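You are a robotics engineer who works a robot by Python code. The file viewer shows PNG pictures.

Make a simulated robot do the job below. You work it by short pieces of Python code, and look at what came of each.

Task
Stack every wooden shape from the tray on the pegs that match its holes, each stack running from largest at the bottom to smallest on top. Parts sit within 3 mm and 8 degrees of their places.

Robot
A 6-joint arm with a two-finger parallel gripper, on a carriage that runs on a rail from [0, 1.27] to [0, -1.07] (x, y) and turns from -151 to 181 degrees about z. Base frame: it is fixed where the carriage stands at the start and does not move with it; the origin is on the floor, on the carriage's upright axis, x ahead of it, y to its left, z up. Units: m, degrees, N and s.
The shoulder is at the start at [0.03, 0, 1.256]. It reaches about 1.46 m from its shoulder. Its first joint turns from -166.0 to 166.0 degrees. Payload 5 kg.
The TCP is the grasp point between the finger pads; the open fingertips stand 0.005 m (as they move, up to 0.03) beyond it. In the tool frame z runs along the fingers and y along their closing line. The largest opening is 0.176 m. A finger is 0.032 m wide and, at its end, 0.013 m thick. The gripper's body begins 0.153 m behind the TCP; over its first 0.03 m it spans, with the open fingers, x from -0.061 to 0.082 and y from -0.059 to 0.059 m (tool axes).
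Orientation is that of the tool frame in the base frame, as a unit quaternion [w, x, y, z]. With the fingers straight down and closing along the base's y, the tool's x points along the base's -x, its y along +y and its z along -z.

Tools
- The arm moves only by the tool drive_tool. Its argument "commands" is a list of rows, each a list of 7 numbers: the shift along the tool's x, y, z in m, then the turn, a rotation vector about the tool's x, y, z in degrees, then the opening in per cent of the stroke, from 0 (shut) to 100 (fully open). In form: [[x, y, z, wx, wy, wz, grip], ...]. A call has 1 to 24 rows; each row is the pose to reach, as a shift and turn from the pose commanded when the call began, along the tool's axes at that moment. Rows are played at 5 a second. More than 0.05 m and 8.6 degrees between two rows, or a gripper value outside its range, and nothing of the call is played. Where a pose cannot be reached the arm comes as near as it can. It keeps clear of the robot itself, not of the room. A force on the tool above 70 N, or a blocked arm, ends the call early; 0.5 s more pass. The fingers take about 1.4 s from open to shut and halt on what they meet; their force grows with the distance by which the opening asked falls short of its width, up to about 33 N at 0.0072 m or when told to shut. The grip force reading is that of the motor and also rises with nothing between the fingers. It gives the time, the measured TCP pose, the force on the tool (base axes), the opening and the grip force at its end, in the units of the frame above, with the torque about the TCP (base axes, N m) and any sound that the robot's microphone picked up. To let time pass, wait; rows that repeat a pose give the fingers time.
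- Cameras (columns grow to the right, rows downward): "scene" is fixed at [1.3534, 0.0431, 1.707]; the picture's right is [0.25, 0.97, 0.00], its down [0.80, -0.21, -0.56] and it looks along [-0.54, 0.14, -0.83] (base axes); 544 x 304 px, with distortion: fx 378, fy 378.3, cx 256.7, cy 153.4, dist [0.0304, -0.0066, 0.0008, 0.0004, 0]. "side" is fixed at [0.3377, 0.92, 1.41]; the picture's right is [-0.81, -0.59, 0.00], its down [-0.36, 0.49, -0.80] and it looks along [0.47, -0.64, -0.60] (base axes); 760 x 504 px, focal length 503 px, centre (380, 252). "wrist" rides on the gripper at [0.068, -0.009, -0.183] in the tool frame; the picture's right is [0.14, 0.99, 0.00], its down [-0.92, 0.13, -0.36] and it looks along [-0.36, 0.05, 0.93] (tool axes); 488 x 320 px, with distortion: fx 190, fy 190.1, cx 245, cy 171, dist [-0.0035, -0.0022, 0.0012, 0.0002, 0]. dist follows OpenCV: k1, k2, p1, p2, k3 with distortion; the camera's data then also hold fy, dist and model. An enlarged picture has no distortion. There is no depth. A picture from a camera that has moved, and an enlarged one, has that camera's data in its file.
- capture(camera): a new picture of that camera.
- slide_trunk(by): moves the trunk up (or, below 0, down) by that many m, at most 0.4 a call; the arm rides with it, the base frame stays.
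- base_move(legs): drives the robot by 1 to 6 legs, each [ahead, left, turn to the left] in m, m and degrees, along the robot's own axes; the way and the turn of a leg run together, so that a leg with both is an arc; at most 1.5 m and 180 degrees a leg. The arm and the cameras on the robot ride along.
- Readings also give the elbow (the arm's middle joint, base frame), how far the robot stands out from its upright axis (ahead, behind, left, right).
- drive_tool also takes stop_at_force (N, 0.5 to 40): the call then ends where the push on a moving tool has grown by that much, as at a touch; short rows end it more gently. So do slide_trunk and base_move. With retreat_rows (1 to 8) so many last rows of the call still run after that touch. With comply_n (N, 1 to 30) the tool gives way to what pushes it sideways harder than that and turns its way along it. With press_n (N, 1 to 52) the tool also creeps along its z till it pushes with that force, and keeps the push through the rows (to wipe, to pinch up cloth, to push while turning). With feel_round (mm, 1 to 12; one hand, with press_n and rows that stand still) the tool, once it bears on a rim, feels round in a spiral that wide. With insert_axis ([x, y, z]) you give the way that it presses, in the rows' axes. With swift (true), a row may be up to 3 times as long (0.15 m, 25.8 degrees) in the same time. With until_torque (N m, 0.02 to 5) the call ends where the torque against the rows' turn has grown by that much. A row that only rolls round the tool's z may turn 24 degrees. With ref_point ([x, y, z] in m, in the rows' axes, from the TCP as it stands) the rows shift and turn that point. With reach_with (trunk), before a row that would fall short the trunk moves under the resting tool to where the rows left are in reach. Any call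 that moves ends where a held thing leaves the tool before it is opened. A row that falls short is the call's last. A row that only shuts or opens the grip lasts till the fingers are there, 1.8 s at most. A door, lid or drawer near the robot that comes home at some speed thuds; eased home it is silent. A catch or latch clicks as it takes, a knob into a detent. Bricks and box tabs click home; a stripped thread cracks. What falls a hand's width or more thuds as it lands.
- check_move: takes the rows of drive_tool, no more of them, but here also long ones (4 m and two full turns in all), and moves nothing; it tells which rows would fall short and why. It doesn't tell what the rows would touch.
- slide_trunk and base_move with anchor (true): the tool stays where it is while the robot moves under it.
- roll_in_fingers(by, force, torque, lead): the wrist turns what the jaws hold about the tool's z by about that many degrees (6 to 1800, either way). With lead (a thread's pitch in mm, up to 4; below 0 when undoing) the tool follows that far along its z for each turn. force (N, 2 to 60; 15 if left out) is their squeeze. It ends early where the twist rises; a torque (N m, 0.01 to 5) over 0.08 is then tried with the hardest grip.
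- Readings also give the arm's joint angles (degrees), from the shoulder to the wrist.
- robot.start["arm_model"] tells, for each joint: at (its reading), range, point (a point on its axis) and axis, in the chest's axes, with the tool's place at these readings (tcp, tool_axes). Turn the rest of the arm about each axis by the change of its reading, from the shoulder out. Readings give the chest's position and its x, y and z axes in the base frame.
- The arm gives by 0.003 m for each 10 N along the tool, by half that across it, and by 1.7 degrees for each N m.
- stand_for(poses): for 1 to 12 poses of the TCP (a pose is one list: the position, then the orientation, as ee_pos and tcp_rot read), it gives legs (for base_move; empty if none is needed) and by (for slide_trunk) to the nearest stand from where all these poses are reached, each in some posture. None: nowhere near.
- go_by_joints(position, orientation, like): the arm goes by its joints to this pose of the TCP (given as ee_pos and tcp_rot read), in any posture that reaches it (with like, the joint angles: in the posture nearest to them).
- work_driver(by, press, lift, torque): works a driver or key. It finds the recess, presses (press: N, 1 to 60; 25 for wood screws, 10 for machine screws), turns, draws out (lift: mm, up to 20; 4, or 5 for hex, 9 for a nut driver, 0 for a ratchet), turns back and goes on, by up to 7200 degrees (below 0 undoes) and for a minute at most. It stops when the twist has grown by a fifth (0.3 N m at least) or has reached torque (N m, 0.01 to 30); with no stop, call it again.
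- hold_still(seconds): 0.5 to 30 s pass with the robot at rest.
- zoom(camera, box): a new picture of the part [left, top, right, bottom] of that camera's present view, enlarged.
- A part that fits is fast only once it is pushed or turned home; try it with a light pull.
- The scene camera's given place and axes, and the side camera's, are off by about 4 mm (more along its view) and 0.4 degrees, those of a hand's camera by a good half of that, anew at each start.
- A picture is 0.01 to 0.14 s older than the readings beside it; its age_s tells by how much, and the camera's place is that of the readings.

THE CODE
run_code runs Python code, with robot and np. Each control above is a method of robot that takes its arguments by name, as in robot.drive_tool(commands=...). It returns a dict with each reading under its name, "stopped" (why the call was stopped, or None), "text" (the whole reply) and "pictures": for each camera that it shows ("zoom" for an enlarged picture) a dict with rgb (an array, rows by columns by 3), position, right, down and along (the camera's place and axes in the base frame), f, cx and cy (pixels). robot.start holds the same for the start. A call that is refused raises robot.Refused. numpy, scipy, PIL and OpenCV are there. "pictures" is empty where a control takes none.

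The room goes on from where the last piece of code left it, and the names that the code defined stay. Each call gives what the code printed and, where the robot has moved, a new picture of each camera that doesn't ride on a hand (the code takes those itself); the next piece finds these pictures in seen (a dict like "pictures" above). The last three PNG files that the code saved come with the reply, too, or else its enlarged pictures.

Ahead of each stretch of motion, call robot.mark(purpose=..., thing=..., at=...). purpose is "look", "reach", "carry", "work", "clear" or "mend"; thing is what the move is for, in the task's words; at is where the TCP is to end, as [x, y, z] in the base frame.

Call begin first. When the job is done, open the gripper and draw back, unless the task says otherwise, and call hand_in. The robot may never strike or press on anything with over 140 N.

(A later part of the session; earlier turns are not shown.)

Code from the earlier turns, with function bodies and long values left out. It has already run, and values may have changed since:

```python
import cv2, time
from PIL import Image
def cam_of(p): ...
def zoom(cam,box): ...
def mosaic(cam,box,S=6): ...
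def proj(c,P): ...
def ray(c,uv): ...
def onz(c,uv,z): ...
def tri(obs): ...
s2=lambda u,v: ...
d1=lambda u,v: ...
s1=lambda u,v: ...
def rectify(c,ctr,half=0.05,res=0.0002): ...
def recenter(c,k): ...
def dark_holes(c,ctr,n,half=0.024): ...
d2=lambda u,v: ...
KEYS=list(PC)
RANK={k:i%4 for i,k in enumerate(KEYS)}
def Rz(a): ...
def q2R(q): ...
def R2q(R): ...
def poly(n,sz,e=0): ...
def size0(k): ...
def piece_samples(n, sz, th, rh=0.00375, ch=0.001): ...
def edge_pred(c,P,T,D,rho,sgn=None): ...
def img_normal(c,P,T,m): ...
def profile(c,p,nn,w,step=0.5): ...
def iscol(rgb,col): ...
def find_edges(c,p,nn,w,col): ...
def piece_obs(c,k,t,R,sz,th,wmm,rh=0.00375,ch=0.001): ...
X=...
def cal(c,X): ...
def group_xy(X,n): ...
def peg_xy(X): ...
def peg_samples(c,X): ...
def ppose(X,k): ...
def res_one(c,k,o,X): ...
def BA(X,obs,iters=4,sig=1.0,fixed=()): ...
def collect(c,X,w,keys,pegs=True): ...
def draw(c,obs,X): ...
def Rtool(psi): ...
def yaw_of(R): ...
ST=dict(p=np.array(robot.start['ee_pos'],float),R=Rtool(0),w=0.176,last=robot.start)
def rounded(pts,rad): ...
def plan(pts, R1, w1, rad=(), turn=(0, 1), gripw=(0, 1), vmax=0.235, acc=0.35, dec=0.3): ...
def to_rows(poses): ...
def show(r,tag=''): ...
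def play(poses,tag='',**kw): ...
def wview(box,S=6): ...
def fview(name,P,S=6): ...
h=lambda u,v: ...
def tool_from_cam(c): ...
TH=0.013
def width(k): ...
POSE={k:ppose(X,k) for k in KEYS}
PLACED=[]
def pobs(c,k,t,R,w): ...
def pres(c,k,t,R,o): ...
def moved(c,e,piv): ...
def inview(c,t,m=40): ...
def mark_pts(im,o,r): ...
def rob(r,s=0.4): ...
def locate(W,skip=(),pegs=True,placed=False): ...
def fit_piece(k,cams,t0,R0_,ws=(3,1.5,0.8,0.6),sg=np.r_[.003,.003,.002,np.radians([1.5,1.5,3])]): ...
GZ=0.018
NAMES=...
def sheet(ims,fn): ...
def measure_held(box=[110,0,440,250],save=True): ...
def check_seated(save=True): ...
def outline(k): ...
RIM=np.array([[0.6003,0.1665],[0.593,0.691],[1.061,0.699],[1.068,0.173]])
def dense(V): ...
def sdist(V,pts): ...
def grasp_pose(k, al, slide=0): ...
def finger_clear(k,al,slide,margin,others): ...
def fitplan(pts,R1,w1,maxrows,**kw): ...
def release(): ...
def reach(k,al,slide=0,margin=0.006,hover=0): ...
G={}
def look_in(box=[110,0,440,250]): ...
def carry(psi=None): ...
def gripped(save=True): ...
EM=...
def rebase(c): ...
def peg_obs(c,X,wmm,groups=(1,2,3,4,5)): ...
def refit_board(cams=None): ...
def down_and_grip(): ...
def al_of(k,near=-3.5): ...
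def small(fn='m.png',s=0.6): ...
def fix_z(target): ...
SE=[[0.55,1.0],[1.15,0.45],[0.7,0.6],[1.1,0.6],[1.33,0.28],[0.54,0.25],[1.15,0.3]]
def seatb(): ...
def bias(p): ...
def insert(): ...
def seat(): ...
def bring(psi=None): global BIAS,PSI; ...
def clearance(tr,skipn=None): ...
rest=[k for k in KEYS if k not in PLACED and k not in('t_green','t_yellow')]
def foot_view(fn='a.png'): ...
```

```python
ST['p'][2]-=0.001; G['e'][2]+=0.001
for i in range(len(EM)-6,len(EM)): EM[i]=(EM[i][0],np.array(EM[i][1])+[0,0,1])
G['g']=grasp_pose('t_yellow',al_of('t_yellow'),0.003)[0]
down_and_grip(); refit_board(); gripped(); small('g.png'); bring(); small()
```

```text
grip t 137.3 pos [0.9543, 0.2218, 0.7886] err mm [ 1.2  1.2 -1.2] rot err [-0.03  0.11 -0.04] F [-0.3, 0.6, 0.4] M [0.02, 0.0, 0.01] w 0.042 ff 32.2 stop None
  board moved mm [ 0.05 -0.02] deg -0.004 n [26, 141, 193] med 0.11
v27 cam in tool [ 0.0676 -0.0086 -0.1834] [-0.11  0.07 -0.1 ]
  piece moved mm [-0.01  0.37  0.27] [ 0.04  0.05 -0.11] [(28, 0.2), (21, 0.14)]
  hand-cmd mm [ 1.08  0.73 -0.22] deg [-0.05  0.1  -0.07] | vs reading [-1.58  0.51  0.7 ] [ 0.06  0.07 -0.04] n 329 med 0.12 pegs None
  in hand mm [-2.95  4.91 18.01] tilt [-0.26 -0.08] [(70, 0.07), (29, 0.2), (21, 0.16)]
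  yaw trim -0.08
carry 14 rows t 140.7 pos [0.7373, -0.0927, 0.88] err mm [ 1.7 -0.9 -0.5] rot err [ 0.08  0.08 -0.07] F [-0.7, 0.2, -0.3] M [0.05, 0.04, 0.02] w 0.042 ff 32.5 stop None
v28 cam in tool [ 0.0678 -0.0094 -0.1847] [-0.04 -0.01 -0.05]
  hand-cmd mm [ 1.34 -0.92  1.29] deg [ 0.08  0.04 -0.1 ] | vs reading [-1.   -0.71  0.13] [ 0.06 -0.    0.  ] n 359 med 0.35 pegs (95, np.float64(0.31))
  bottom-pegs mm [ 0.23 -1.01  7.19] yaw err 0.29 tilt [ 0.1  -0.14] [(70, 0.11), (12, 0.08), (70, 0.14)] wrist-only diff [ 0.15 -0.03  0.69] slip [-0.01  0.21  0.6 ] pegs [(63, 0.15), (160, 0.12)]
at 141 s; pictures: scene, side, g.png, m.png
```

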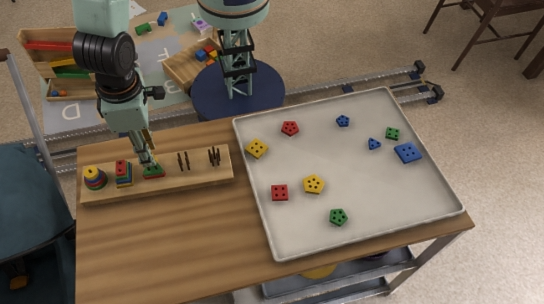

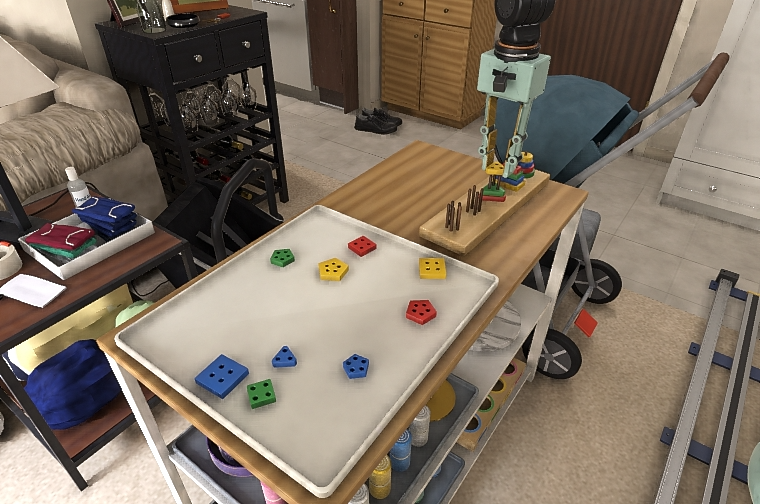

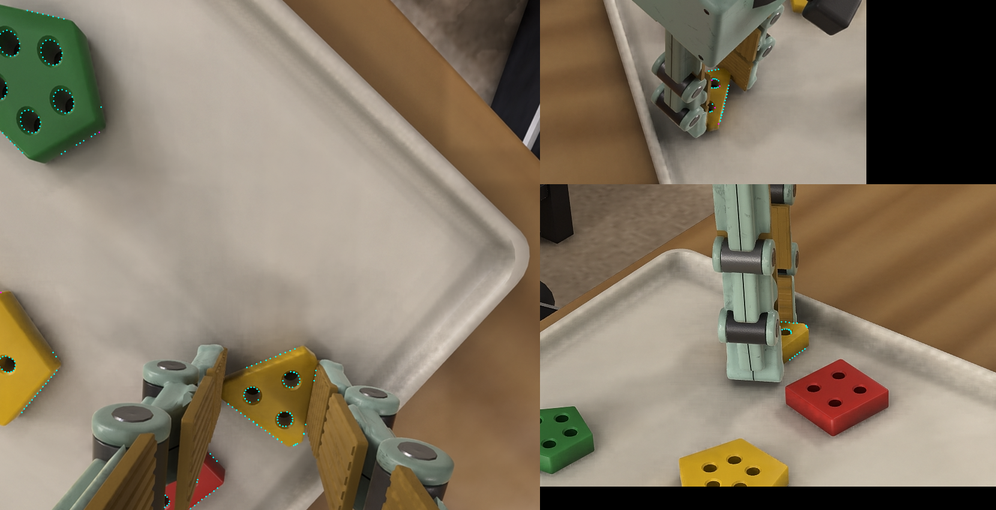

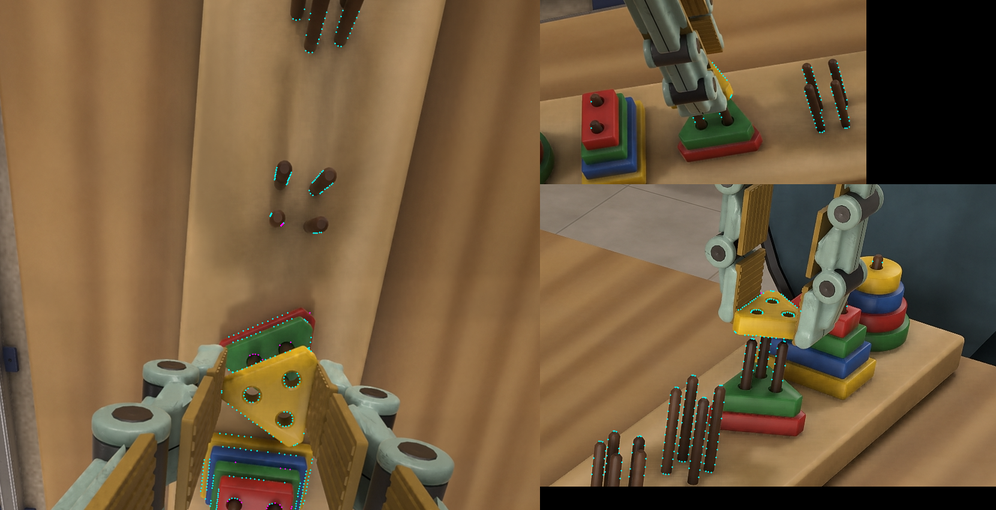

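```python
seat(); reach('t_blue',al_of('t_blue')); refit_board(); gripped(False); bring(); small()
```

```text
insert t 143.1 pos [0.7363, -0.0911, 0.8375] err mm [ 0.8  0.7 -2.1] rot err [-0.08  0.08  0.05] F [0.6, 0.2, -0.8] M [-0.04, 0.0, 0.01] w 0.042 ff 32.2 stop None
  seat err mm [-0.42 -0.2   0.01] deg [0.1  0.09 0.29] [(12, 0.08), (31, 0.11)] pegs [(63, 0.22), (159, 0.12)]
  hand err at seat [ 0.5  -0.03 -0.73]
open t 143.9 pos [0.7363, -0.091, 0.8377] err mm [ 0.8  0.8 -1.9] rot err [-0.08  0.08  0.05] F [0.0, -0.7, 0.3] M [0.0, 0.01, 0.02] w 0.0544 ff 0.2 stop None
reach 21 rows t 149.4 pos [0.7937, 0.5596, 0.787] err mm [ 2.6  0.6 -2.1] rot err [-0.34  0.13  0.04] F [0.4, -1.0, 0.0] M [0.02, -0.01, -0.02] w 0.0355 ff 32.2 stop None
  board moved mm [-0.   -0.01] deg -0.005 n [23, 144, 186] med 0.11
v29 cam in tool [ 0.0669 -0.0107 -0.1847] [-0.14  0.18 -0.15]
  piece moved mm [1.34 0.26 0.28] [0.01 0.3  0.03] [(40, 0.16), (58, 0.08)]
  hand-cmd mm [ 1.83 -0.   -0.57] deg [-0.22  0.05  0.  ] | vs reading [-0.39 -1.    0.08] [-0.04  0.03 -0.11] n 407 med 0.12 pegs None
  in hand mm [-0.01  4.09 16.95] tilt [-0.16  0.28] [(83, 0.07), (41, 0.17), (57, 0.12)]
  yaw trim 0.05
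carry 20 rows t 153.9 pos [0.7381, -0.0951, 0.88] err mm [ 1.8 -0.4  0.6] rot err [ 0.08 -0.08  0.21] F [-0.9, 0.2, 1.0] M [-0.01, -0.04, 0.01] w 0.0355 ff 32.2 stop None
v30 cam in tool [ 0.0676 -0.0096 -0.1841] [ 0.07 -0.08 -0.1 ]
  hand-cmd mm [ 1.61 -0.39  1.52] deg [ 0.08 -0.02  0.31] | vs reading [-0.3  -0.32 -0.19] [ 0.12 -0.02  0.09] n 340 med 0.28 pegs (94, np.float64(0.26))
  bottom-pegs mm [ 0.64 -0.4   7.41] yaw err -0.37 tilt [ 0.08 -0.2 ] [(89, 0.14), (16, 0.07), (64, 0.07)] wrist-only diff [0.12 0.03 0.71] slip [-0.02  0.21  0.6 ] pegs [(66, 0.11), (150, 0.16)]
at 154 s; pictures: scene, side, m.png
```

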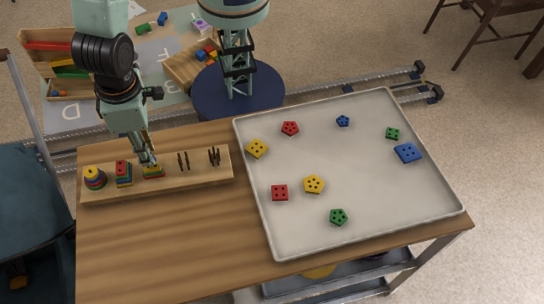

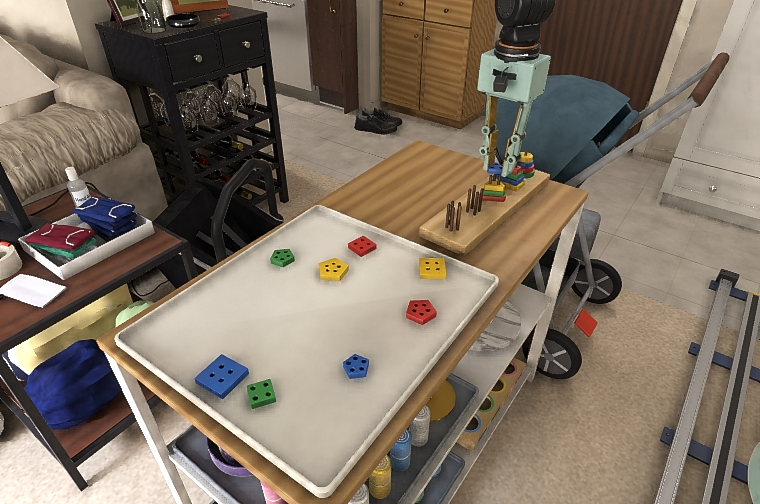

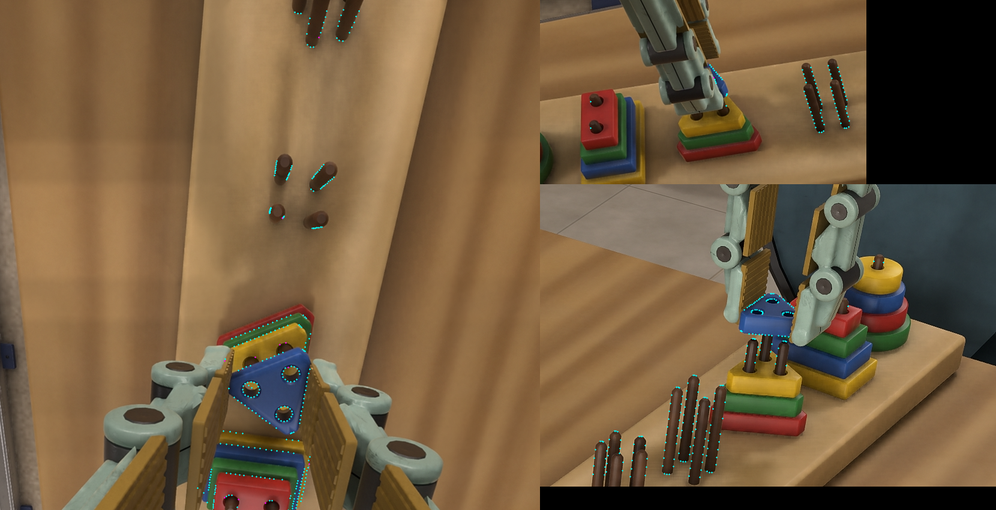

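```python
_plan=plan
def plan(pts,R1,w1,**kw):
    tr=_plan(pts,R1,w1,**kw); w0=ST['w']; n=max(1,int(abs(w1-w0)/0.004))
    if abs(w1-w0)<1e-6: return tr
    return [(p,R,w0+(w1-w0)*round((w-w0)/(w1-w0)*n)/n) for p,R,w in tr]
seat(); reach('s_blue',al_of('s_blue'),margin=0.0037,hover=0.027); foot_view()
```

```text
insert t 155.6 pos [0.7386, -0.0944, 0.8505] err mm [ 2.4  0.5 -1. ] rot err [ 0.08 -0.08  0.09] F [0.3, -0.7, 0.2] M [-0.02, 0.03, -0.01] w 0.0355 ff 32.1 stop None
  seat err mm [ 0.19 -0.3   0.43] deg [-0.26  0.14 -0.51] [(14, 0.17), (35, 0.06)] pegs [(62, 0.18), (139, 0.16)]
  hand err at seat [ 1.14 -0.07 -0.28]
open t 156.4 pos [0.7387, -0.0945, 0.8507] err mm [ 2.5  0.4 -0.8] rot err [0.   0.   0.09] F [0.8, 1.4, -0.2] M [-0.02, -0.02, 0.01] w 0.0483 ff 0.0 stop None
reach 22 rows t 161.2 pos [0.8505, 0.6454, 0.8147] err mm [ 0.9 -0.2 -1.6] rot err [ 0.07  0.25 -0.03] F [0.7, 0.2, -0.5] M [0.01, -0.02, 0.02] w 0.0667 ff 0.0 stop None
v31 cam in tool [ 0.0671 -0.0088 -0.1853] [-0.07  0.05  0.11]
  hand-cmd mm [ 0.6  -0.08 -0.11] deg [ 0.1   0.21 -0.15] | vs reading [-1.4  -0.15 -0.63] [0.03 0.04 0.07] n 206 med 0.12 pegs None
at 161 s; pictures: scene, side, a.png
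```

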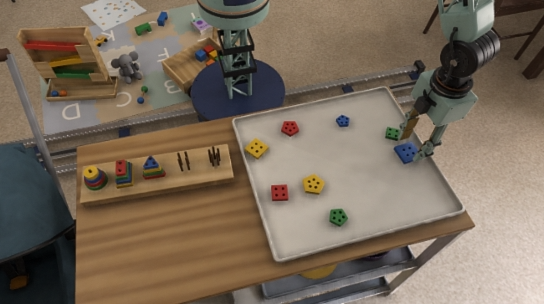

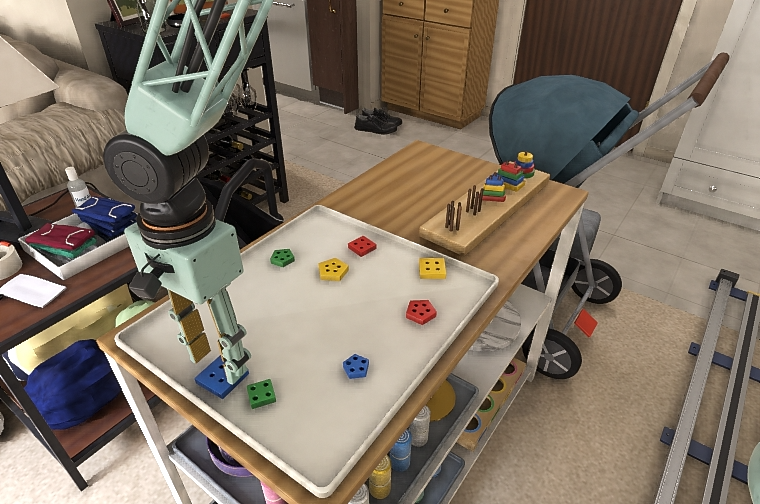

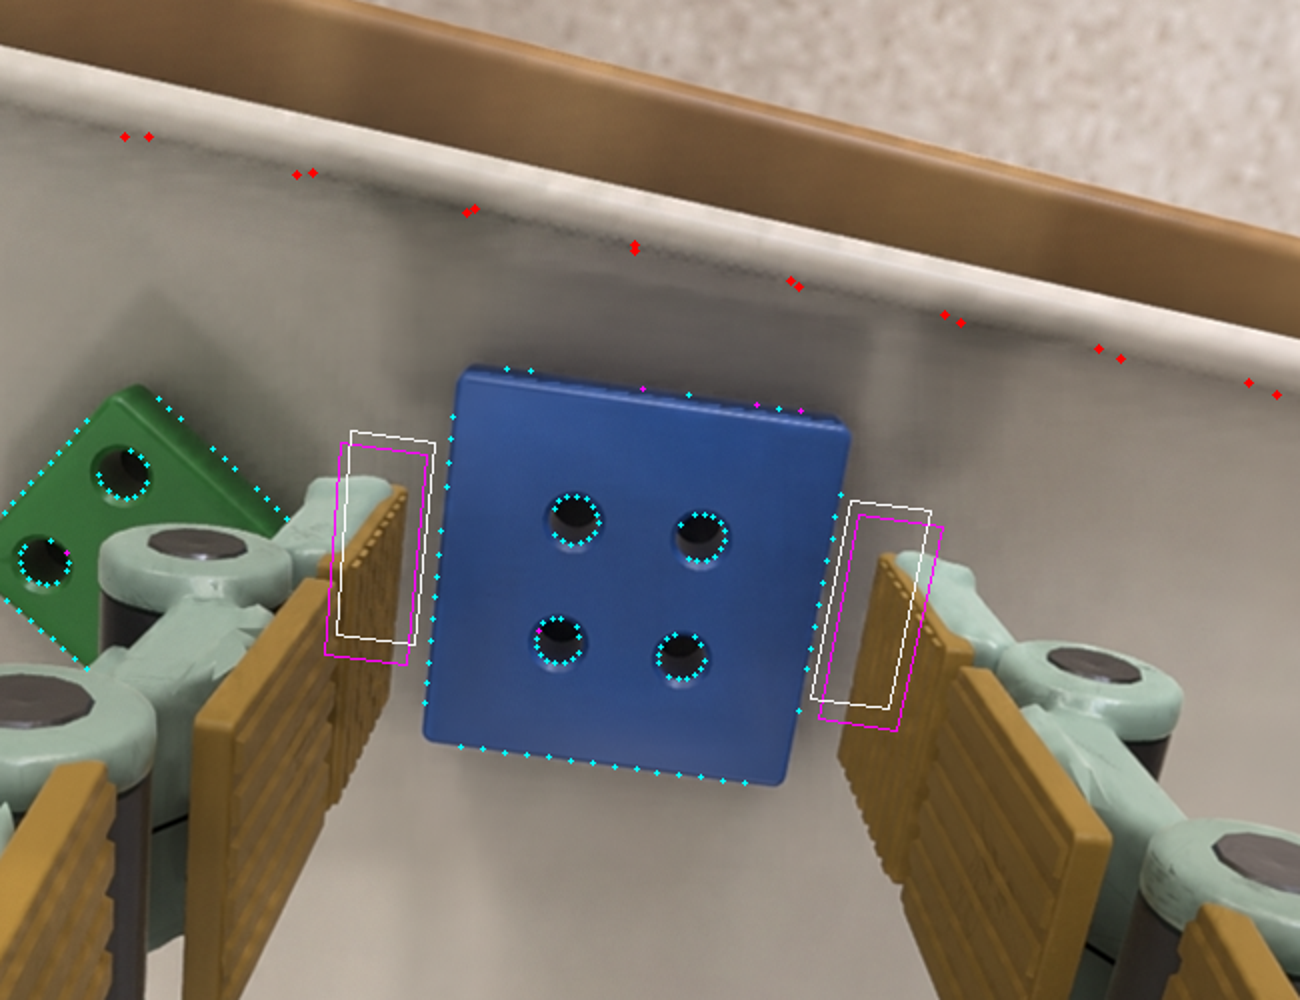

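```python
def down_and_grip(vmax=0.235):
    k=G['k']; b=bias(G['g']); p=G['g']-(b+0.4*(G['e']-b)); robot.mark(purpose='reach',thing=NAMES[k],at=p.tolist()); R1=Rtool(G['psi'])
    tr=plan([np.r_[p[:2],ST['p'][2]-0.010],p],R1,ST['w'],rad=[(0.005,0.005)],vmax=vmax); tr+=[(p,R1,width(k)-0.008)]
    r=play(tr,'grip'); assert not r['stopped']; G['closed']=True
down_and_grip(0.045); refit_board(); gripped(); small('g.png'); bring(); small()
```

```text
grip t 163.4 pos [0.8521, 0.6462, 0.7878] err mm [ 2.5  0.7 -1.5] rot err [ 0.15  0.17 -0.03] F [-0.1, 0.1, -0.1] M [0.0, -0.01, 0.03] w 0.0597 ff 31.3 stop None
  board moved mm [ 0.01 -0.01] deg 0.003 n [9, 146, 173] med 0.1
v32 cam in tool [ 0.0671 -0.0101 -0.1832] [-0.09 -0.07 -0.  ]
  piece moved mm [ 0.69 -0.21  0.1 ] [ 0.06  0.06 -0.36] [(80, 0.11), (65, 0.07)]
  hand-cmd mm [ 1.12 -0.12 -0.23] deg [ 0.13  0.01 -0.17] | vs reading [-1.37 -0.59  1.13] [ 0.09 -0.06 -0.06] n 245 med 0.15 pegs None
  in hand mm [-0.36  0.12 17.7 ] tilt [0.14 0.08] [(98, 0.19), (78, 0.11), (64, 0.1)]
  yaw trim 0.21
carry 20 rows t 167.9 pos [0.7453, -0.0066, 0.8794] err mm [-0.2  1.2 -0.8] rot err [-0.16  0.    0.21] F [-0.8, 0.9, -1.1] M [-0.03, -0.01, -0.01] w 0.0597 ff 32.3 stop None
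v33 cam in tool [ 0.0666 -0.0086 -0.1831] [-0.01  0.07 -0.03]
  hand-cmd mm [0.25 1.12 0.1 ] deg [-0.07 -0.01  0.12] | vs reading [-0.76  0.24  0.93] [ 0.07 -0.   -0.04] n 219 med 0.27 pegs (75, np.float64(0.27))
  bottom-pegs mm [-0.74  1.03  5.72] yaw err -0.2 tilt [-0.09  0.28] [(107, 0.14), (35, 0.16), (77, 0.08)] wrist-only diff [ 0.13 -0.17  0.38] slip [ 0.    0.04 -0.  ] pegs [(94, 0.41), (146, 0.17)]
at 168 s; pictures: scene, side, g.png, m.png
```

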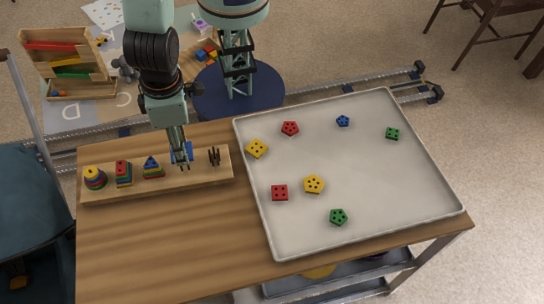

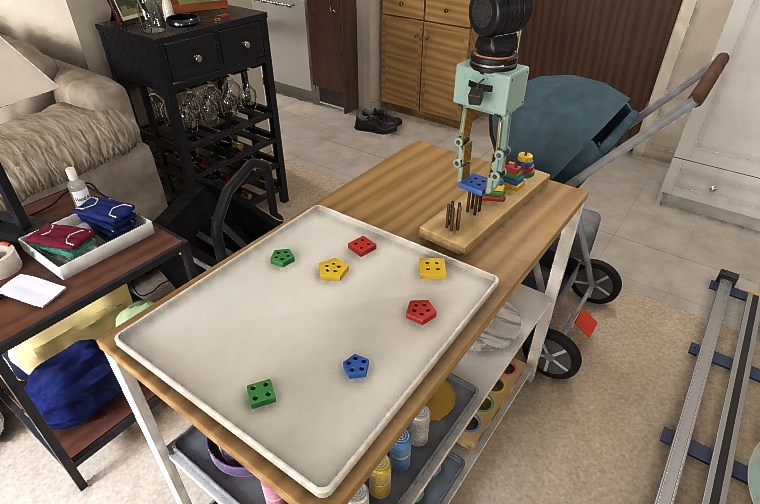

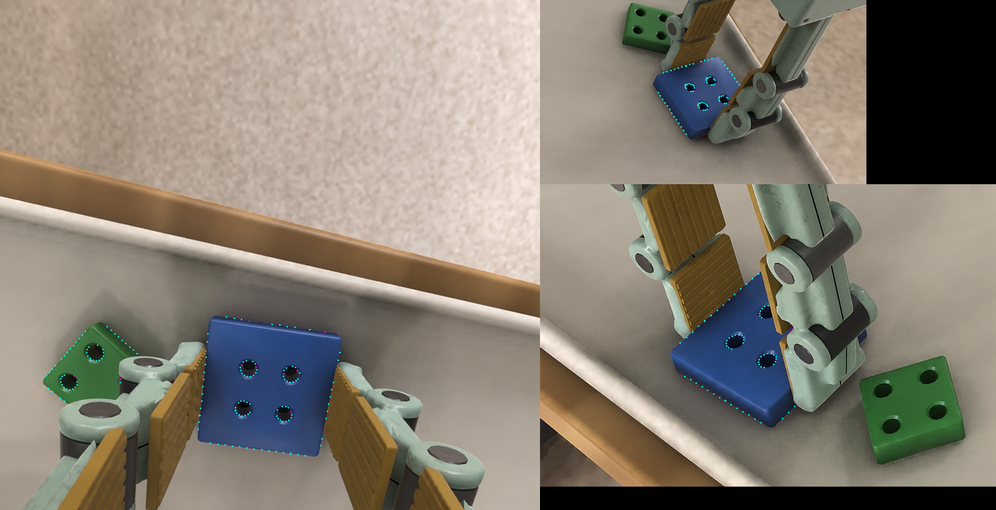

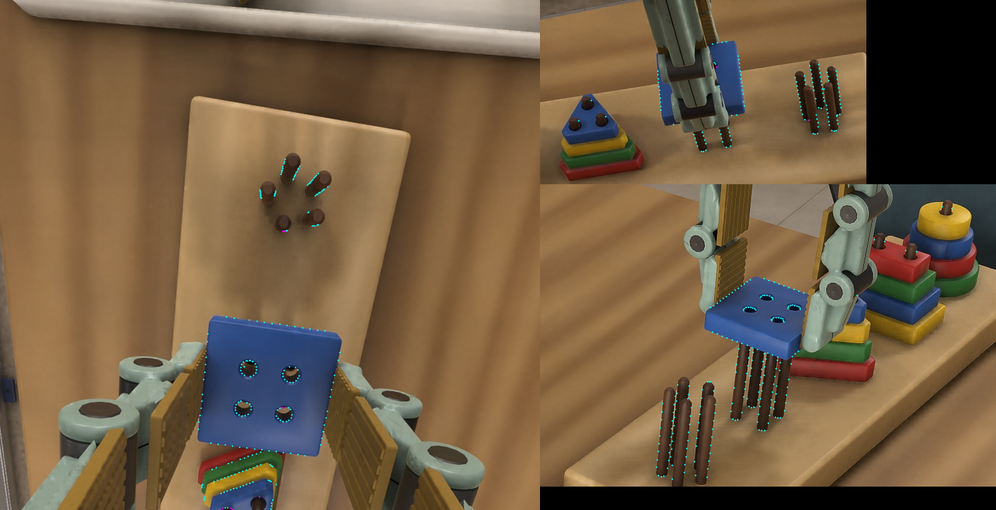

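```python
seat(); reach('s_yellow',al_of('s_yellow'),slide=0.007,margin=0.005,hover=0.027); foot_view(); small('a.png',0.7)
```

```text
insert t 171.3 pos [0.7473, -0.0066, 0.8127] err mm [ 1.7  1.4 -1.1] rot err [-0.   -0.16 -0.16] F [0.5, 0.2, -0.3] M [-0.03, 0.0, 0.0] w 0.0597 ff 32.1 stop None
  seat err mm [-0.81  0.02  0.88] deg [-0.02 -0.06 -0.28] [(28, 0.31), (32, 0.12)] pegs [(78, 0.18), (124, 0.48)]
  hand err at seat [-0.05  0.36  0.22]
open t 172.2 pos [0.7473, -0.007, 0.8128] err mm [ 1.7  1.  -1. ] rot err [ 0.    0.   -0.24] F [0.0, -0.8, 0.4] M [0.01, 0.0, -0.04] w 0.0719 ff 0.0 stop None
reach 13 rows t 175.2 pos [0.7205, 0.2165, 0.8149] err mm [ 1.9  1.3 -1.1] rot err [-0.26  0.   -0.16] F [-0.3, 0.3, 0.3] M [0.0, -0.06, 0.0] w 0.0628 ff 0.2 stop None
v34 cam in tool [ 0.0676 -0.0115 -0.1823] [-0.11  0.15 -0.09]
  hand-cmd mm [ 0.16  0.19 -0.24] deg [-0.08 -0.07 -0.17] | vs reading [-0.17 -1.2   1.79] [ 0.03 -0.05 -0.03] n 394 med 0.13 pegs None
at 175 s; pictures: scene, side, a.png
```

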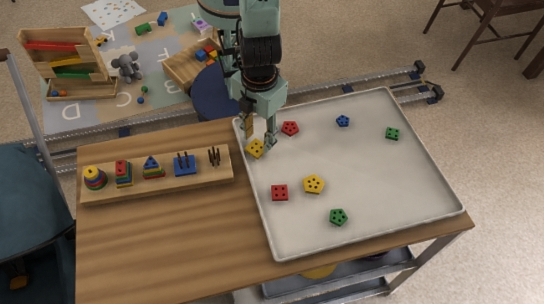

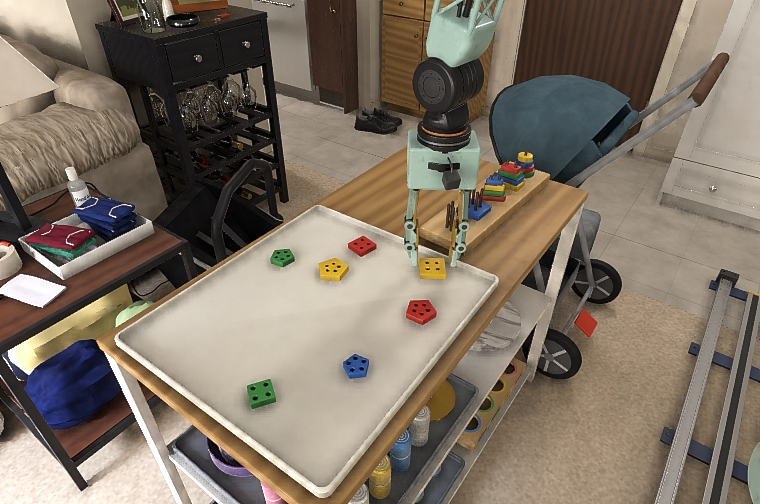

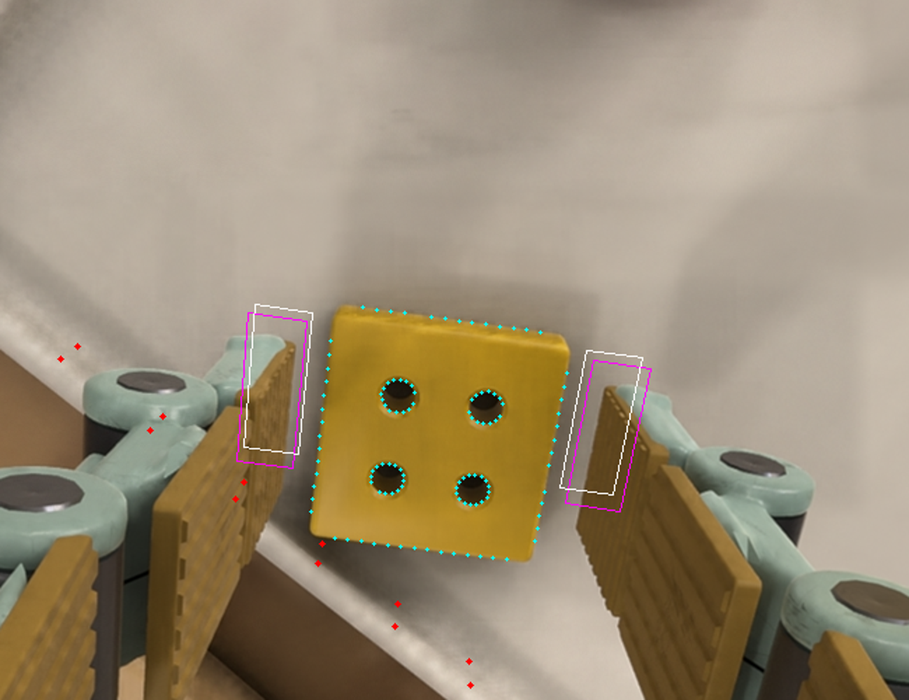

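```python
down_and_grip(0.06); refit_board(); gripped(False); bring(); small()
```

```text
grip t 177.4 pos [0.7196, 0.2166, 0.7892] err mm [ 0.8  1.5 -0. ] rot err [-0.21 -0.15 -0.16] F [-0.7, -0.2, 0.4] M [-0.01, -0.02, 0.03] w 0.0524 ff 32.0 stop None
  board moved mm [-0.13 -0.15] deg 0.018 n [10, 111, 92] med 0.1
v35 cam in tool [ 0.0664 -0.0112 -0.1817] [-0.06  0.17 -0.11]
  piece moved mm [-0.13 -0.1   0.08] [-0.04 -0.13  0.07] [(90, 0.13), (92, 0.11)]
  hand-cmd mm [ 0.11  0.06 -0.06] deg [-0.1  -0.12 -0.16] | vs reading [ 0.14 -0.77  1.53] [-0.03  0.01 -0.04] n 387 med 0.11 pegs (17, np.float64(0.12))
  in hand mm [-7.22  0.13 17.78] tilt [-0.11  0.04] [(106, 0.09), (82, 0.1), (91, 0.11)]
  yaw trim -0.18
carry 11 rows t 180.1 pos [0.7464, -0.0009, 0.8796] err mm [ 0.4  0.2 -0.6] rot err [-0.08  0.08  0.26] F [0.5, 0.1, -1.0] M [-0.01, 0.0, -0.05] w 0.0524 ff 31.8 stop None
v36 cam in tool [ 0.066  -0.0103 -0.1823] [-0.17  0.14 -0.03]
  hand-cmd mm [-0.07  0.19 -0.39] deg [ 0.03 -0.08  0.22] | vs reading [-0.49  0.65  1.18] [0.03 0.01 0.02] n 202 med 0.24 pegs (74, np.float64(0.31))
  bottom-pegs mm [-0.77  0.15  5.43] yaw err -0.19 tilt [-0.02 -0.11] [(93, 0.12), (29, 0.32), (69, 0.07)] wrist-only diff [0.1  0.04 0.69] slip [0.02 0.21 0.51] pegs [(83, 0.16), (112, 0.13)]
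at 180 s; pictures: scene, side, m.png
```

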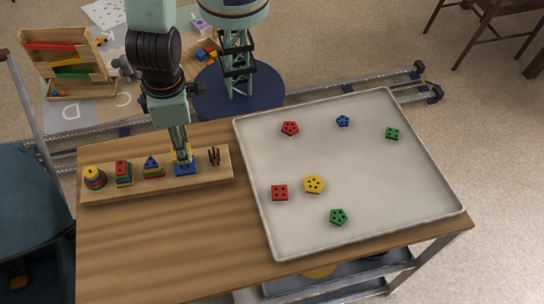

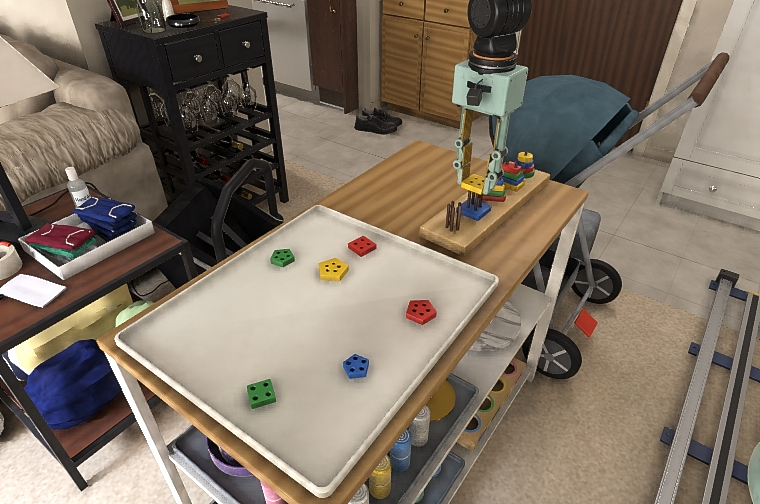

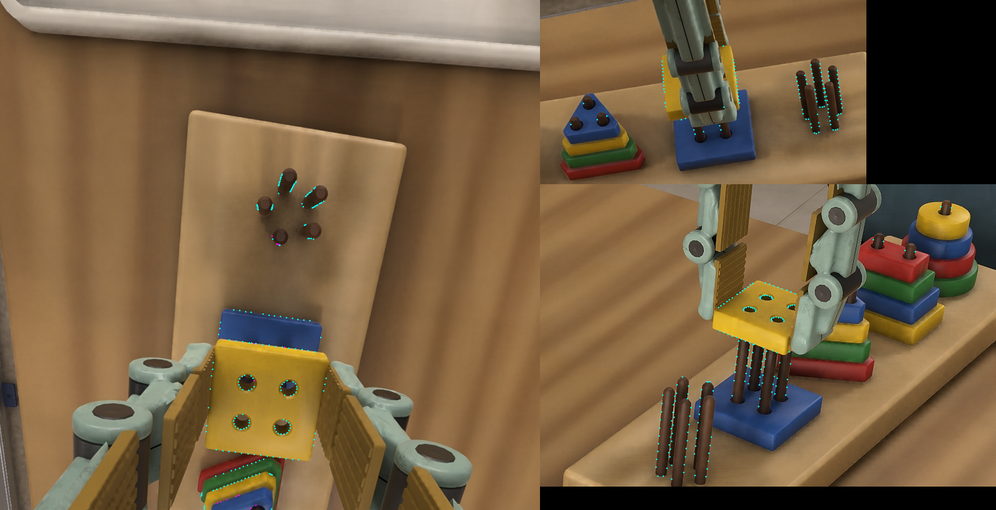

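```python
SE+= [[0.0,0.25],[0.1,0.25]]
def settle_model():
    for k in PLACED:
        t,R=POSE[k]; POSE[k]=(np.r_[t[:2],X['B'][2]-X['peg'][1]+TH*(RANK[k]+1)],Rz(np.arctan2(R[1,0],R[0,0])))
seat(); settle_model(); reach('s_red',al_of('s_red')); refit_board(); gripped(False); bring(); small()
```

```text
insert t 183.0 pos [0.7468, -0.0002, 0.8268] err mm [ 0.5  1.1 -0. ] rot err [ 0.08  0.08 -0.13] F [0.1, 0.0, -0.4] M [0.0, 0.05, -0.04] w 0.0524 ff 32.0 stop None
  seat err mm [-0.25 -0.05  1.12] deg [ 0.47 -0.15 -0.2 ] [(30, 0.27), (30, 0.08)] pegs [(86, 0.13), (118, 0.13)]
  hand err at seat [0.14 0.21 0.05]
open t 183.7 pos [0.7467, -0.0001, 0.8269] err mm [0.4 1.2 0.1] rot err [0.08 0.08 0.03] F [-1.0, 0.6, -0.4] M [0.01, 0.01, -0.01] w 0.0645 ff 0.0 stop None
reach 14 rows t 187.4 pos [0.8864, 0.2333, 0.7881] err mm [ 1.8 -0.6 -1.2] rot err [-0.07  0.09  0.18] F [-0.3, -1.1, 0.1] M [0.02, 0.04, -0.02] w 0.0454 ff 24.9 stop None
  board moved mm [-0.    0.12] deg 0.012 n [11, 113, 123] med 0.12
v37 cam in tool [ 0.0652 -0.0095 -0.1829] [ 0.05  0.16 -0.1 ]
  piece moved mm [0.16 0.48 0.26] [ 0.11 -0.14  0.42] [(22, 0.18), (61, 0.07)]
  hand-cmd mm [ 0.52 -1.57 -0.33] deg [ 0.12 -0.01  0.15] | vs reading [-1.21  0.44  1.24] [ 0.07 -0.13 -0.04] n 306 med 0.14 pegs None
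  in hand mm [ 2.14  0.03 17.41] tilt [-0.01 -0.12] [(103, 0.13), (22, 0.14), (60, 0.09)]
  yaw trim -0.23
carry 12 rows t 190.1 pos [0.7471, -0.0111, 0.8784] err mm [ 1.3 -0.7 -1.5] rot err [ 0.16 -0.01 -0.03] F [0.7, -0.3, -0.5] M [0.03, 0.03, -0.03] w 0.0454 ff 32.1 stop None
v38 cam in tool [ 0.0687 -0.0104 -0.1836] [-0.02 -0.01  0.  ]
  hand-cmd mm [ 0.25  0.6  -0.46] deg [ 0.21 -0.04 -0.01] | vs reading [-0.64 -0.26  0.46] [ 0.11 -0.02  0.1 ] n 241 med 0.31 pegs (73, np.float64(0.31))
  bottom-pegs mm [-0.14  0.35  5.17] yaw err -0.01 tilt [-0.24  0.03] [(95, 0.15), (23, 0.4), (74, 0.1)] wrist-only diff [0.1  0.14 0.53] slip [0.04 0.06 0.15] pegs [(78, 0.23), (103, 0.12)]
at 190 s; pictures: scene, side, m.png
```

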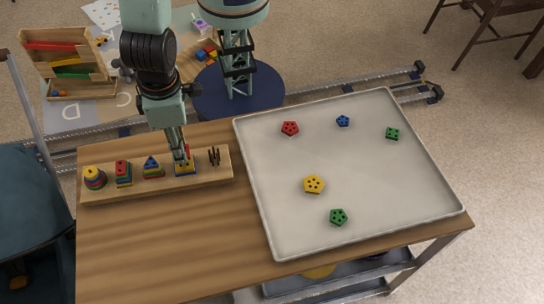

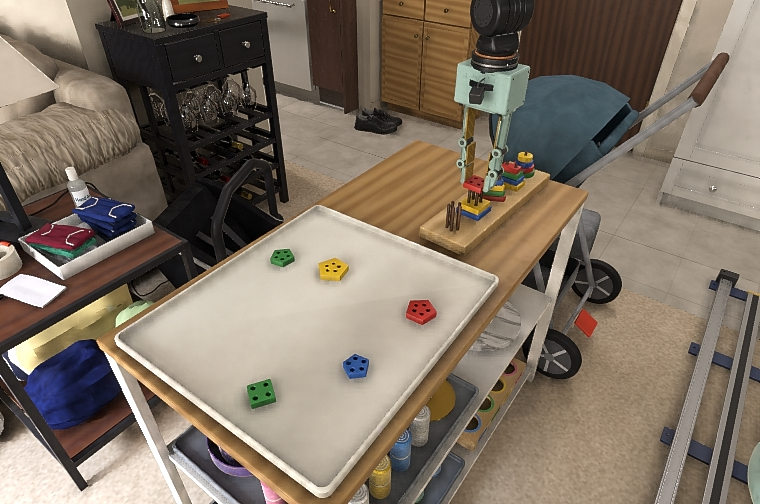

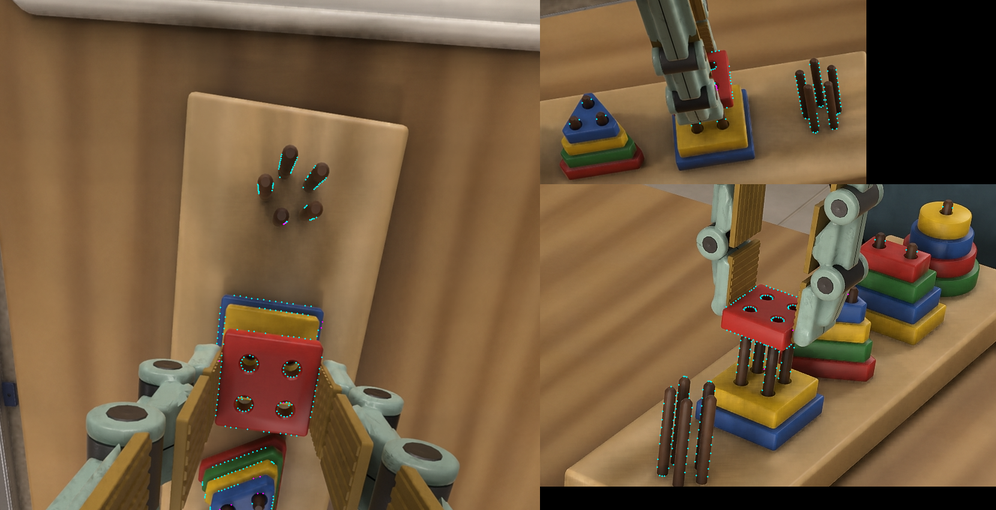

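```python
def recheck(k):
    gs,gd=cal(fview('scene',POSE[k][0]),X),cal(fview('side',POSE[k][0]),X); t,R,info=fit_piece(k,[gs,gd],*POSE[k]); d=(t-POSE[k][0])*1e3
    print('  ',k,'still at',d.round(2),info); assert np.linalg.norm(d)<0.8
recheck('s_green')
seat(); settle_model(); reach('s_green',al_of('s_green')); refit_board(); gripped(False); bring(); small()
```

```text
s_green still at [ 0.08 -0.04 -0.06] [(98, 0.09), (105, 0.13)]
insert t 192.4 pos [0.7473, -0.0099, 0.8369] err mm [ 1.6  0.6 -2.7] rot err [ 0.17  0.16 -0.02] F [-1.2, -0.9, 0.4] M [0.05, -0.04, -0.01] w 0.0454 ff 32.3 stop None
  seat err mm [0.46 0.37 0.26] deg [-0.34 -0.22 -0.24] [(23, 0.22), (31, 0.14)] pegs [(84, 0.13), (101, 0.12)]
  hand err at seat [ 0.86  0.71 -0.65]
open t 193.1 pos [0.7473, -0.01, 0.837] err mm [ 1.6  0.5 -2.6] rot err [ 0.08  0.08 -0.1 ] F [0.0, -1.3, 0.5] M [-0.04, 0.0, 0.0] w 0.0571 ff 0.1 stop None
reach 21 rows t 198.7 pos [0.7748, 0.6329, 0.7885] err mm [ 1.4  0.5 -0.8] rot err [-0.1  -0.06  0.01] F [0.5, 0.2, -0.5] M [0.0, 0.01, 0.0] w 0.0377 ff 32.2 stop None
  board moved mm [ 0.02 -0.11] deg -0.013 n [10, 96, 100] med 0.12
v39 cam in tool [ 0.067  -0.0092 -0.183 ] [-0.01  0.06 -0.25]
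  piece moved mm [ 0.82 -0.21  0.37] [ 0.22 -0.29 -0.07] [(25, 0.07), (12, 0.06)]
  hand-cmd mm [ 1.34 -0.33  0.15] deg [-0.03 -0.12  0.1 ] | vs reading [-0.92 -0.51  1.08] [ 0.07 -0.05 -0.08] n 118 med 0.22 pegs None
  in hand mm [-0.26  0.13 17.95] tilt [0.07 0.66] [(87, 0.14), (21, 0.17), (15, 0.2)]
  yaw trim -0.07
carry 19 rows t 203.0 pos [0.7479, -0.0085, 0.8798] err mm [ 2.1 -0.3 -0.6] rot err [ 0.08 -0.08 -0.01] F [0.1, -0.5, 0.4] M [-0.01, -0.02, 0.01] w 0.0377 ff 32.3 stop None
v40 cam in tool [ 0.0682 -0.0099 -0.1831] [-0.02  0.05 -0.16]
  hand-cmd mm [ 1.24 -0.43  0.35] deg [ 0.1  -0.12  0.07] | vs reading [-1.1  -1.34  0.97] [ 0.03 -0.01  0.01] n 284 med 0.3 pegs (73, np.float64(0.28))
  bottom-pegs mm [ 0.57 -0.32  6.62] yaw err -0.13 tilt [ 0.14 -0.03] [(109, 0.11), (16, 0.13), (61, 0.09)] wrist-only diff [ 0.22 -0.29  0.03] slip [0.03 0.11 0.3 ] pegs [(81, 0.18), (85, 0.17)]
at 203 s; pictures: scene, side, m.png
```

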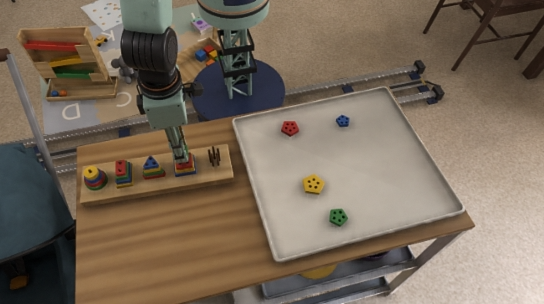

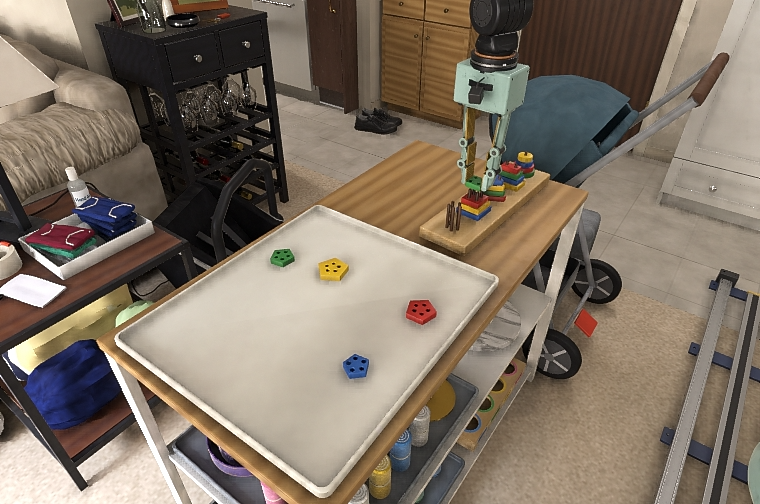

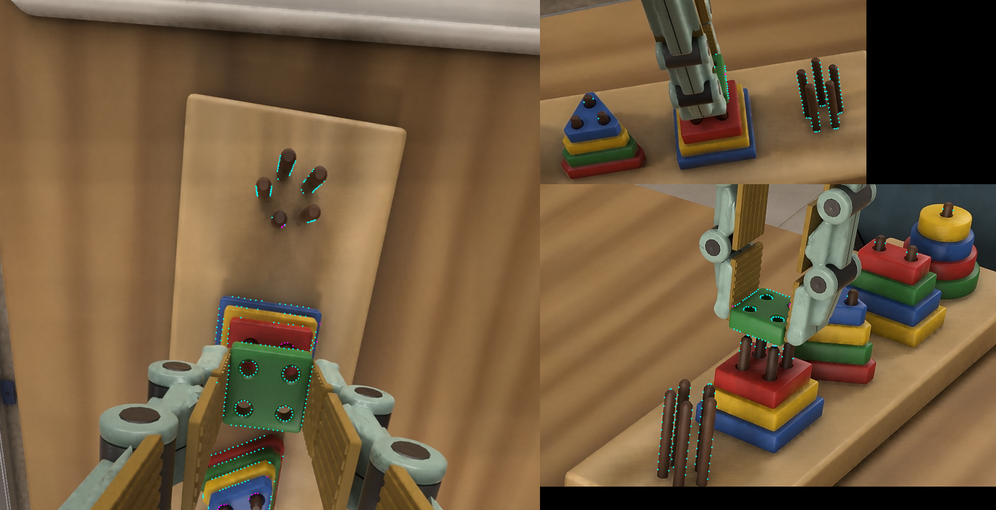

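```python
seat(); settle_model(); reach('p_yellow',al_of('p_yellow')); refit_board(); gripped(False); bring(); small()
```

```text
insert t 204.8 pos [0.7478, -0.0074, 0.8518] err mm [ 2.2  0.8 -0.6] rot err [ 0.08 -0.08  0.13] F [-0.5, -0.8, -0.9] M [0.0, 0.0, -0.01] w 0.0377 ff 32.6 stop None
  seat err mm [0.32 0.15 0.79] deg [0.04 0.07 0.17] [(15, 0.1), (37, 0.09)] pegs [(76, 0.43), (72, 0.11)]
  hand err at seat [0.91 0.43 0.53]
open t 205.5 pos [0.7477, -0.0074, 0.8521] err mm [ 2.1  0.8 -0.3] rot err [ 0.08 -0.08  0.13] F [-0.1, 0.1, -0.6] M [0.02, -0.01, 0.0] w 0.0503 ff 0.0 stop None
reach 15 rows t 209.9 pos [0.8806, 0.3358, 0.7892] err mm [ 0.5  0.5 -0.1] rot err [0.03 0.16 0.08] F [-0.7, -0.7, 2.6] M [0.06, 0.06, -0.03] w 0.0604 ff 32.2 stop None
  board moved mm [-0.03  0.1 ] deg 0.007 n [11, 80, 92] med 0.12
v41 cam in tool [ 0.0663 -0.008  -0.1841] [-0.12  0.12 -0.08]
  piece moved mm [0.29 0.24 0.02] [ 0.34 -0.24  0.09] [(41, 0.1), (53, 0.1)]
  hand-cmd mm [ 0.96 -0.37  1.22] deg [0.09 0.03 0.07] | vs reading [-1.44  0.4   0.44] [ 0.04  0.01 -0.01] n 266 med 0.14 pegs None
  in hand mm [ 0.49  3.07 19.16] tilt [-0.17 -0.08] [(120, 0.12), (40, 0.1), (53, 0.13)]
  yaw trim -0.02
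carry 12 rows t 212.6 pos [0.7508, 0.0786, 0.8811] err mm [ 2.9  0.5 -0.5] rot err [-0.16  0.17 -0.07] F [0.2, 0.2, -0.4] M [0.03, 0.02, -0.05] w 0.0604 ff 32.1 stop None
v42 cam in tool [ 0.0665 -0.01   -0.1843] [-0.16  0.18 -0.05]
  hand-cmd mm [ 1.31 -0.76  0.58] deg [-0.14  0.07 -0.08] | vs reading [-1.91 -1.2   0.09] [-0.1   0.07  0.02] n 191 med 0.23 pegs (4, np.float64(0.38))
  bottom-pegs mm [ 0.63 -1.08  7.24] yaw err 0.1 tilt [-0.17  0.29] [(120, 0.11), (34, 0.22), (100, 0.1)] wrist-only diff [ 0.12  0.02 -0.11] slip [-0.    0.18  0.55] pegs [(27, 0.21), (72, 0.09)]
at 213 s; pictures: scene, side, m.png
```

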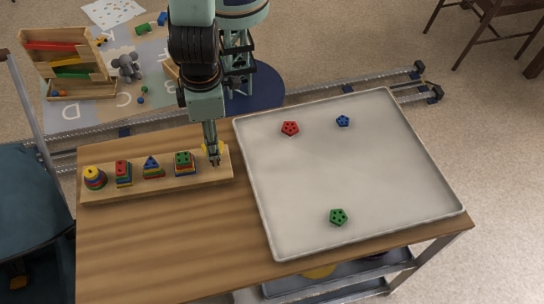

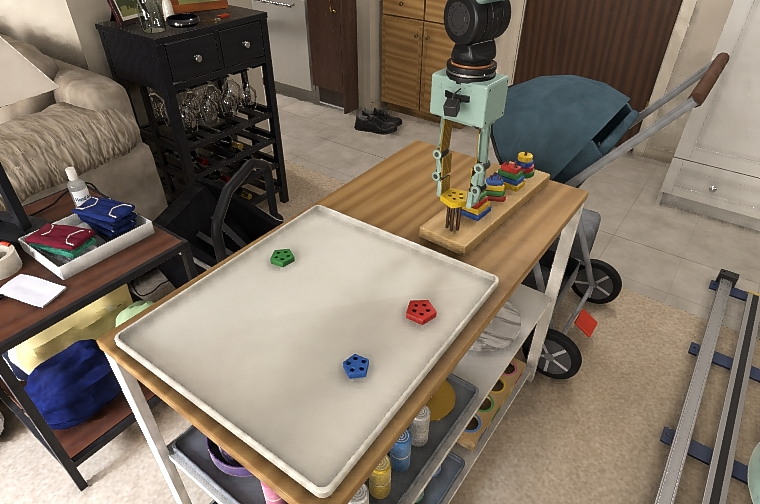

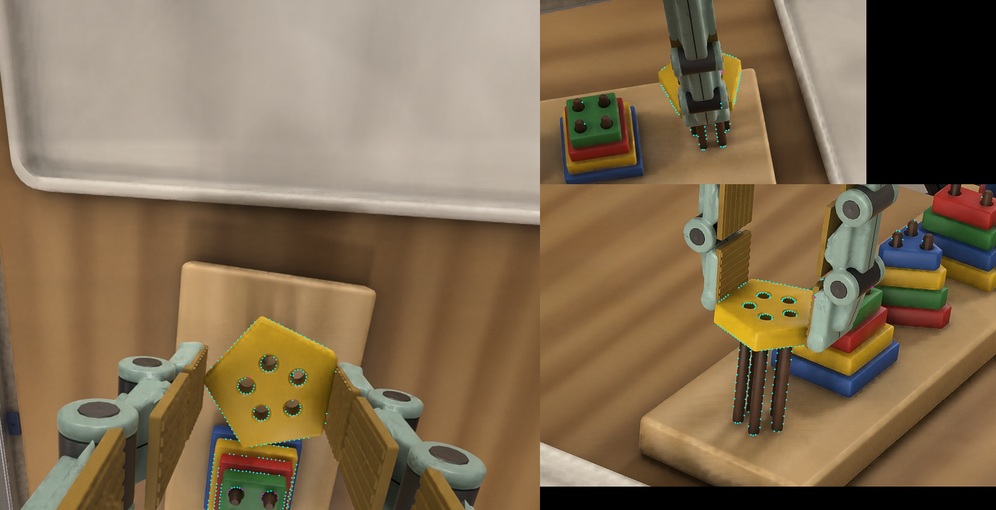

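```python
seat(); settle_model(); reach('p_red',al_of('p_red')); refit_board(); gripped(False); bring(); small()
```

```text
insert t 216.0 pos [0.7486, 0.0785, 0.8144] err mm [0.8 0.2 0.3] rot err [-0.16  0.17 -0.25] F [0.6, -0.3, 0.2] M [0.01, -0.02, 0.01] w 0.0604 ff 31.8 stop None
  seat err mm [-0.19  0.09  0.03] deg [-0.14 -0.09 -0.06] [(31, 0.1), (47, 0.15)] pegs [(6, 1.1), (49, 0.11)]
  hand err at seat [ 0.52  0.1  -0.05]
open t 216.8 pos [0.7487, 0.0785, 0.8143] err mm [0.9 0.2 0.2] rot err [-0.16  0.   -0.25] F [-0.1, -0.5, 0.8] M [-0.01, 0.02, 0.02] w 0.0722 ff 0.0 stop None
reach 14 rows t 220.9 pos [0.672, 0.3277, 0.7869] err mm [ 1.4 -2.  -2.1] rot err [0.   0.   0.05] F [-0.1, 0.5, 0.3] M [0.0, 0.02, 0.0] w 0.0539 ff 31.6 stop None
  board moved mm [ 0.05 -0.13] deg -0.029 n [9, 48, 23] med 0.14
v43 cam in tool [ 0.0669 -0.01   -0.1839] [0.03 0.02 0.06]
  piece moved mm [-0.85 -0.37  0.03] [-0.09  0.11 -0.05] [(79, 0.11), (122, 0.1)]
  hand-cmd mm [ 0.39 -1.95 -0.56] deg [ 0.02  0.01 -0.09] | vs reading [-0.72  0.27  0.77] [ 0.05 -0.01  0.  ] n 183 med 0.11 pegs None
  in hand mm [ 1.46  2.78 17.07] tilt [0.02 0.13] [(128, 0.13), (74, 0.12), (126, 0.1)]
  yaw trim -0.06
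carry 12 rows t 223.8 pos [0.7502, 0.0791, 0.8802] err mm [1.9 2.  0.7] rot err [-0.16  0.17  0.  ] F [-0.4, 0.5, 0.2] M [-0.05, -0.01, 0.02] w 0.0539 ff 31.7 stop None
v44 cam in tool [ 0.067  -0.0094 -0.1826] [ 0.03  0.08 -0.05]
  hand-cmd mm [1.49 2.27 0.82] deg [-0.18  0.24 -0.04] | vs reading [-0.75  0.04  0.76] [-0.06  0.05 -0.02] n 216 med 0.22 pegs (2, np.float64(0.71))
  bottom-pegs mm [0.53 1.94 6.99] yaw err 0.05 tilt [0.04 0.11] [(126, 0.1), (30, 0.12), (105, 0.13)] wrist-only diff [0.31 0.04 0.15] slip [-0.01  0.09  0.33] pegs [(15, 0.52), (46, 0.21)]
at 224 s; pictures: scene, side, m.png
```

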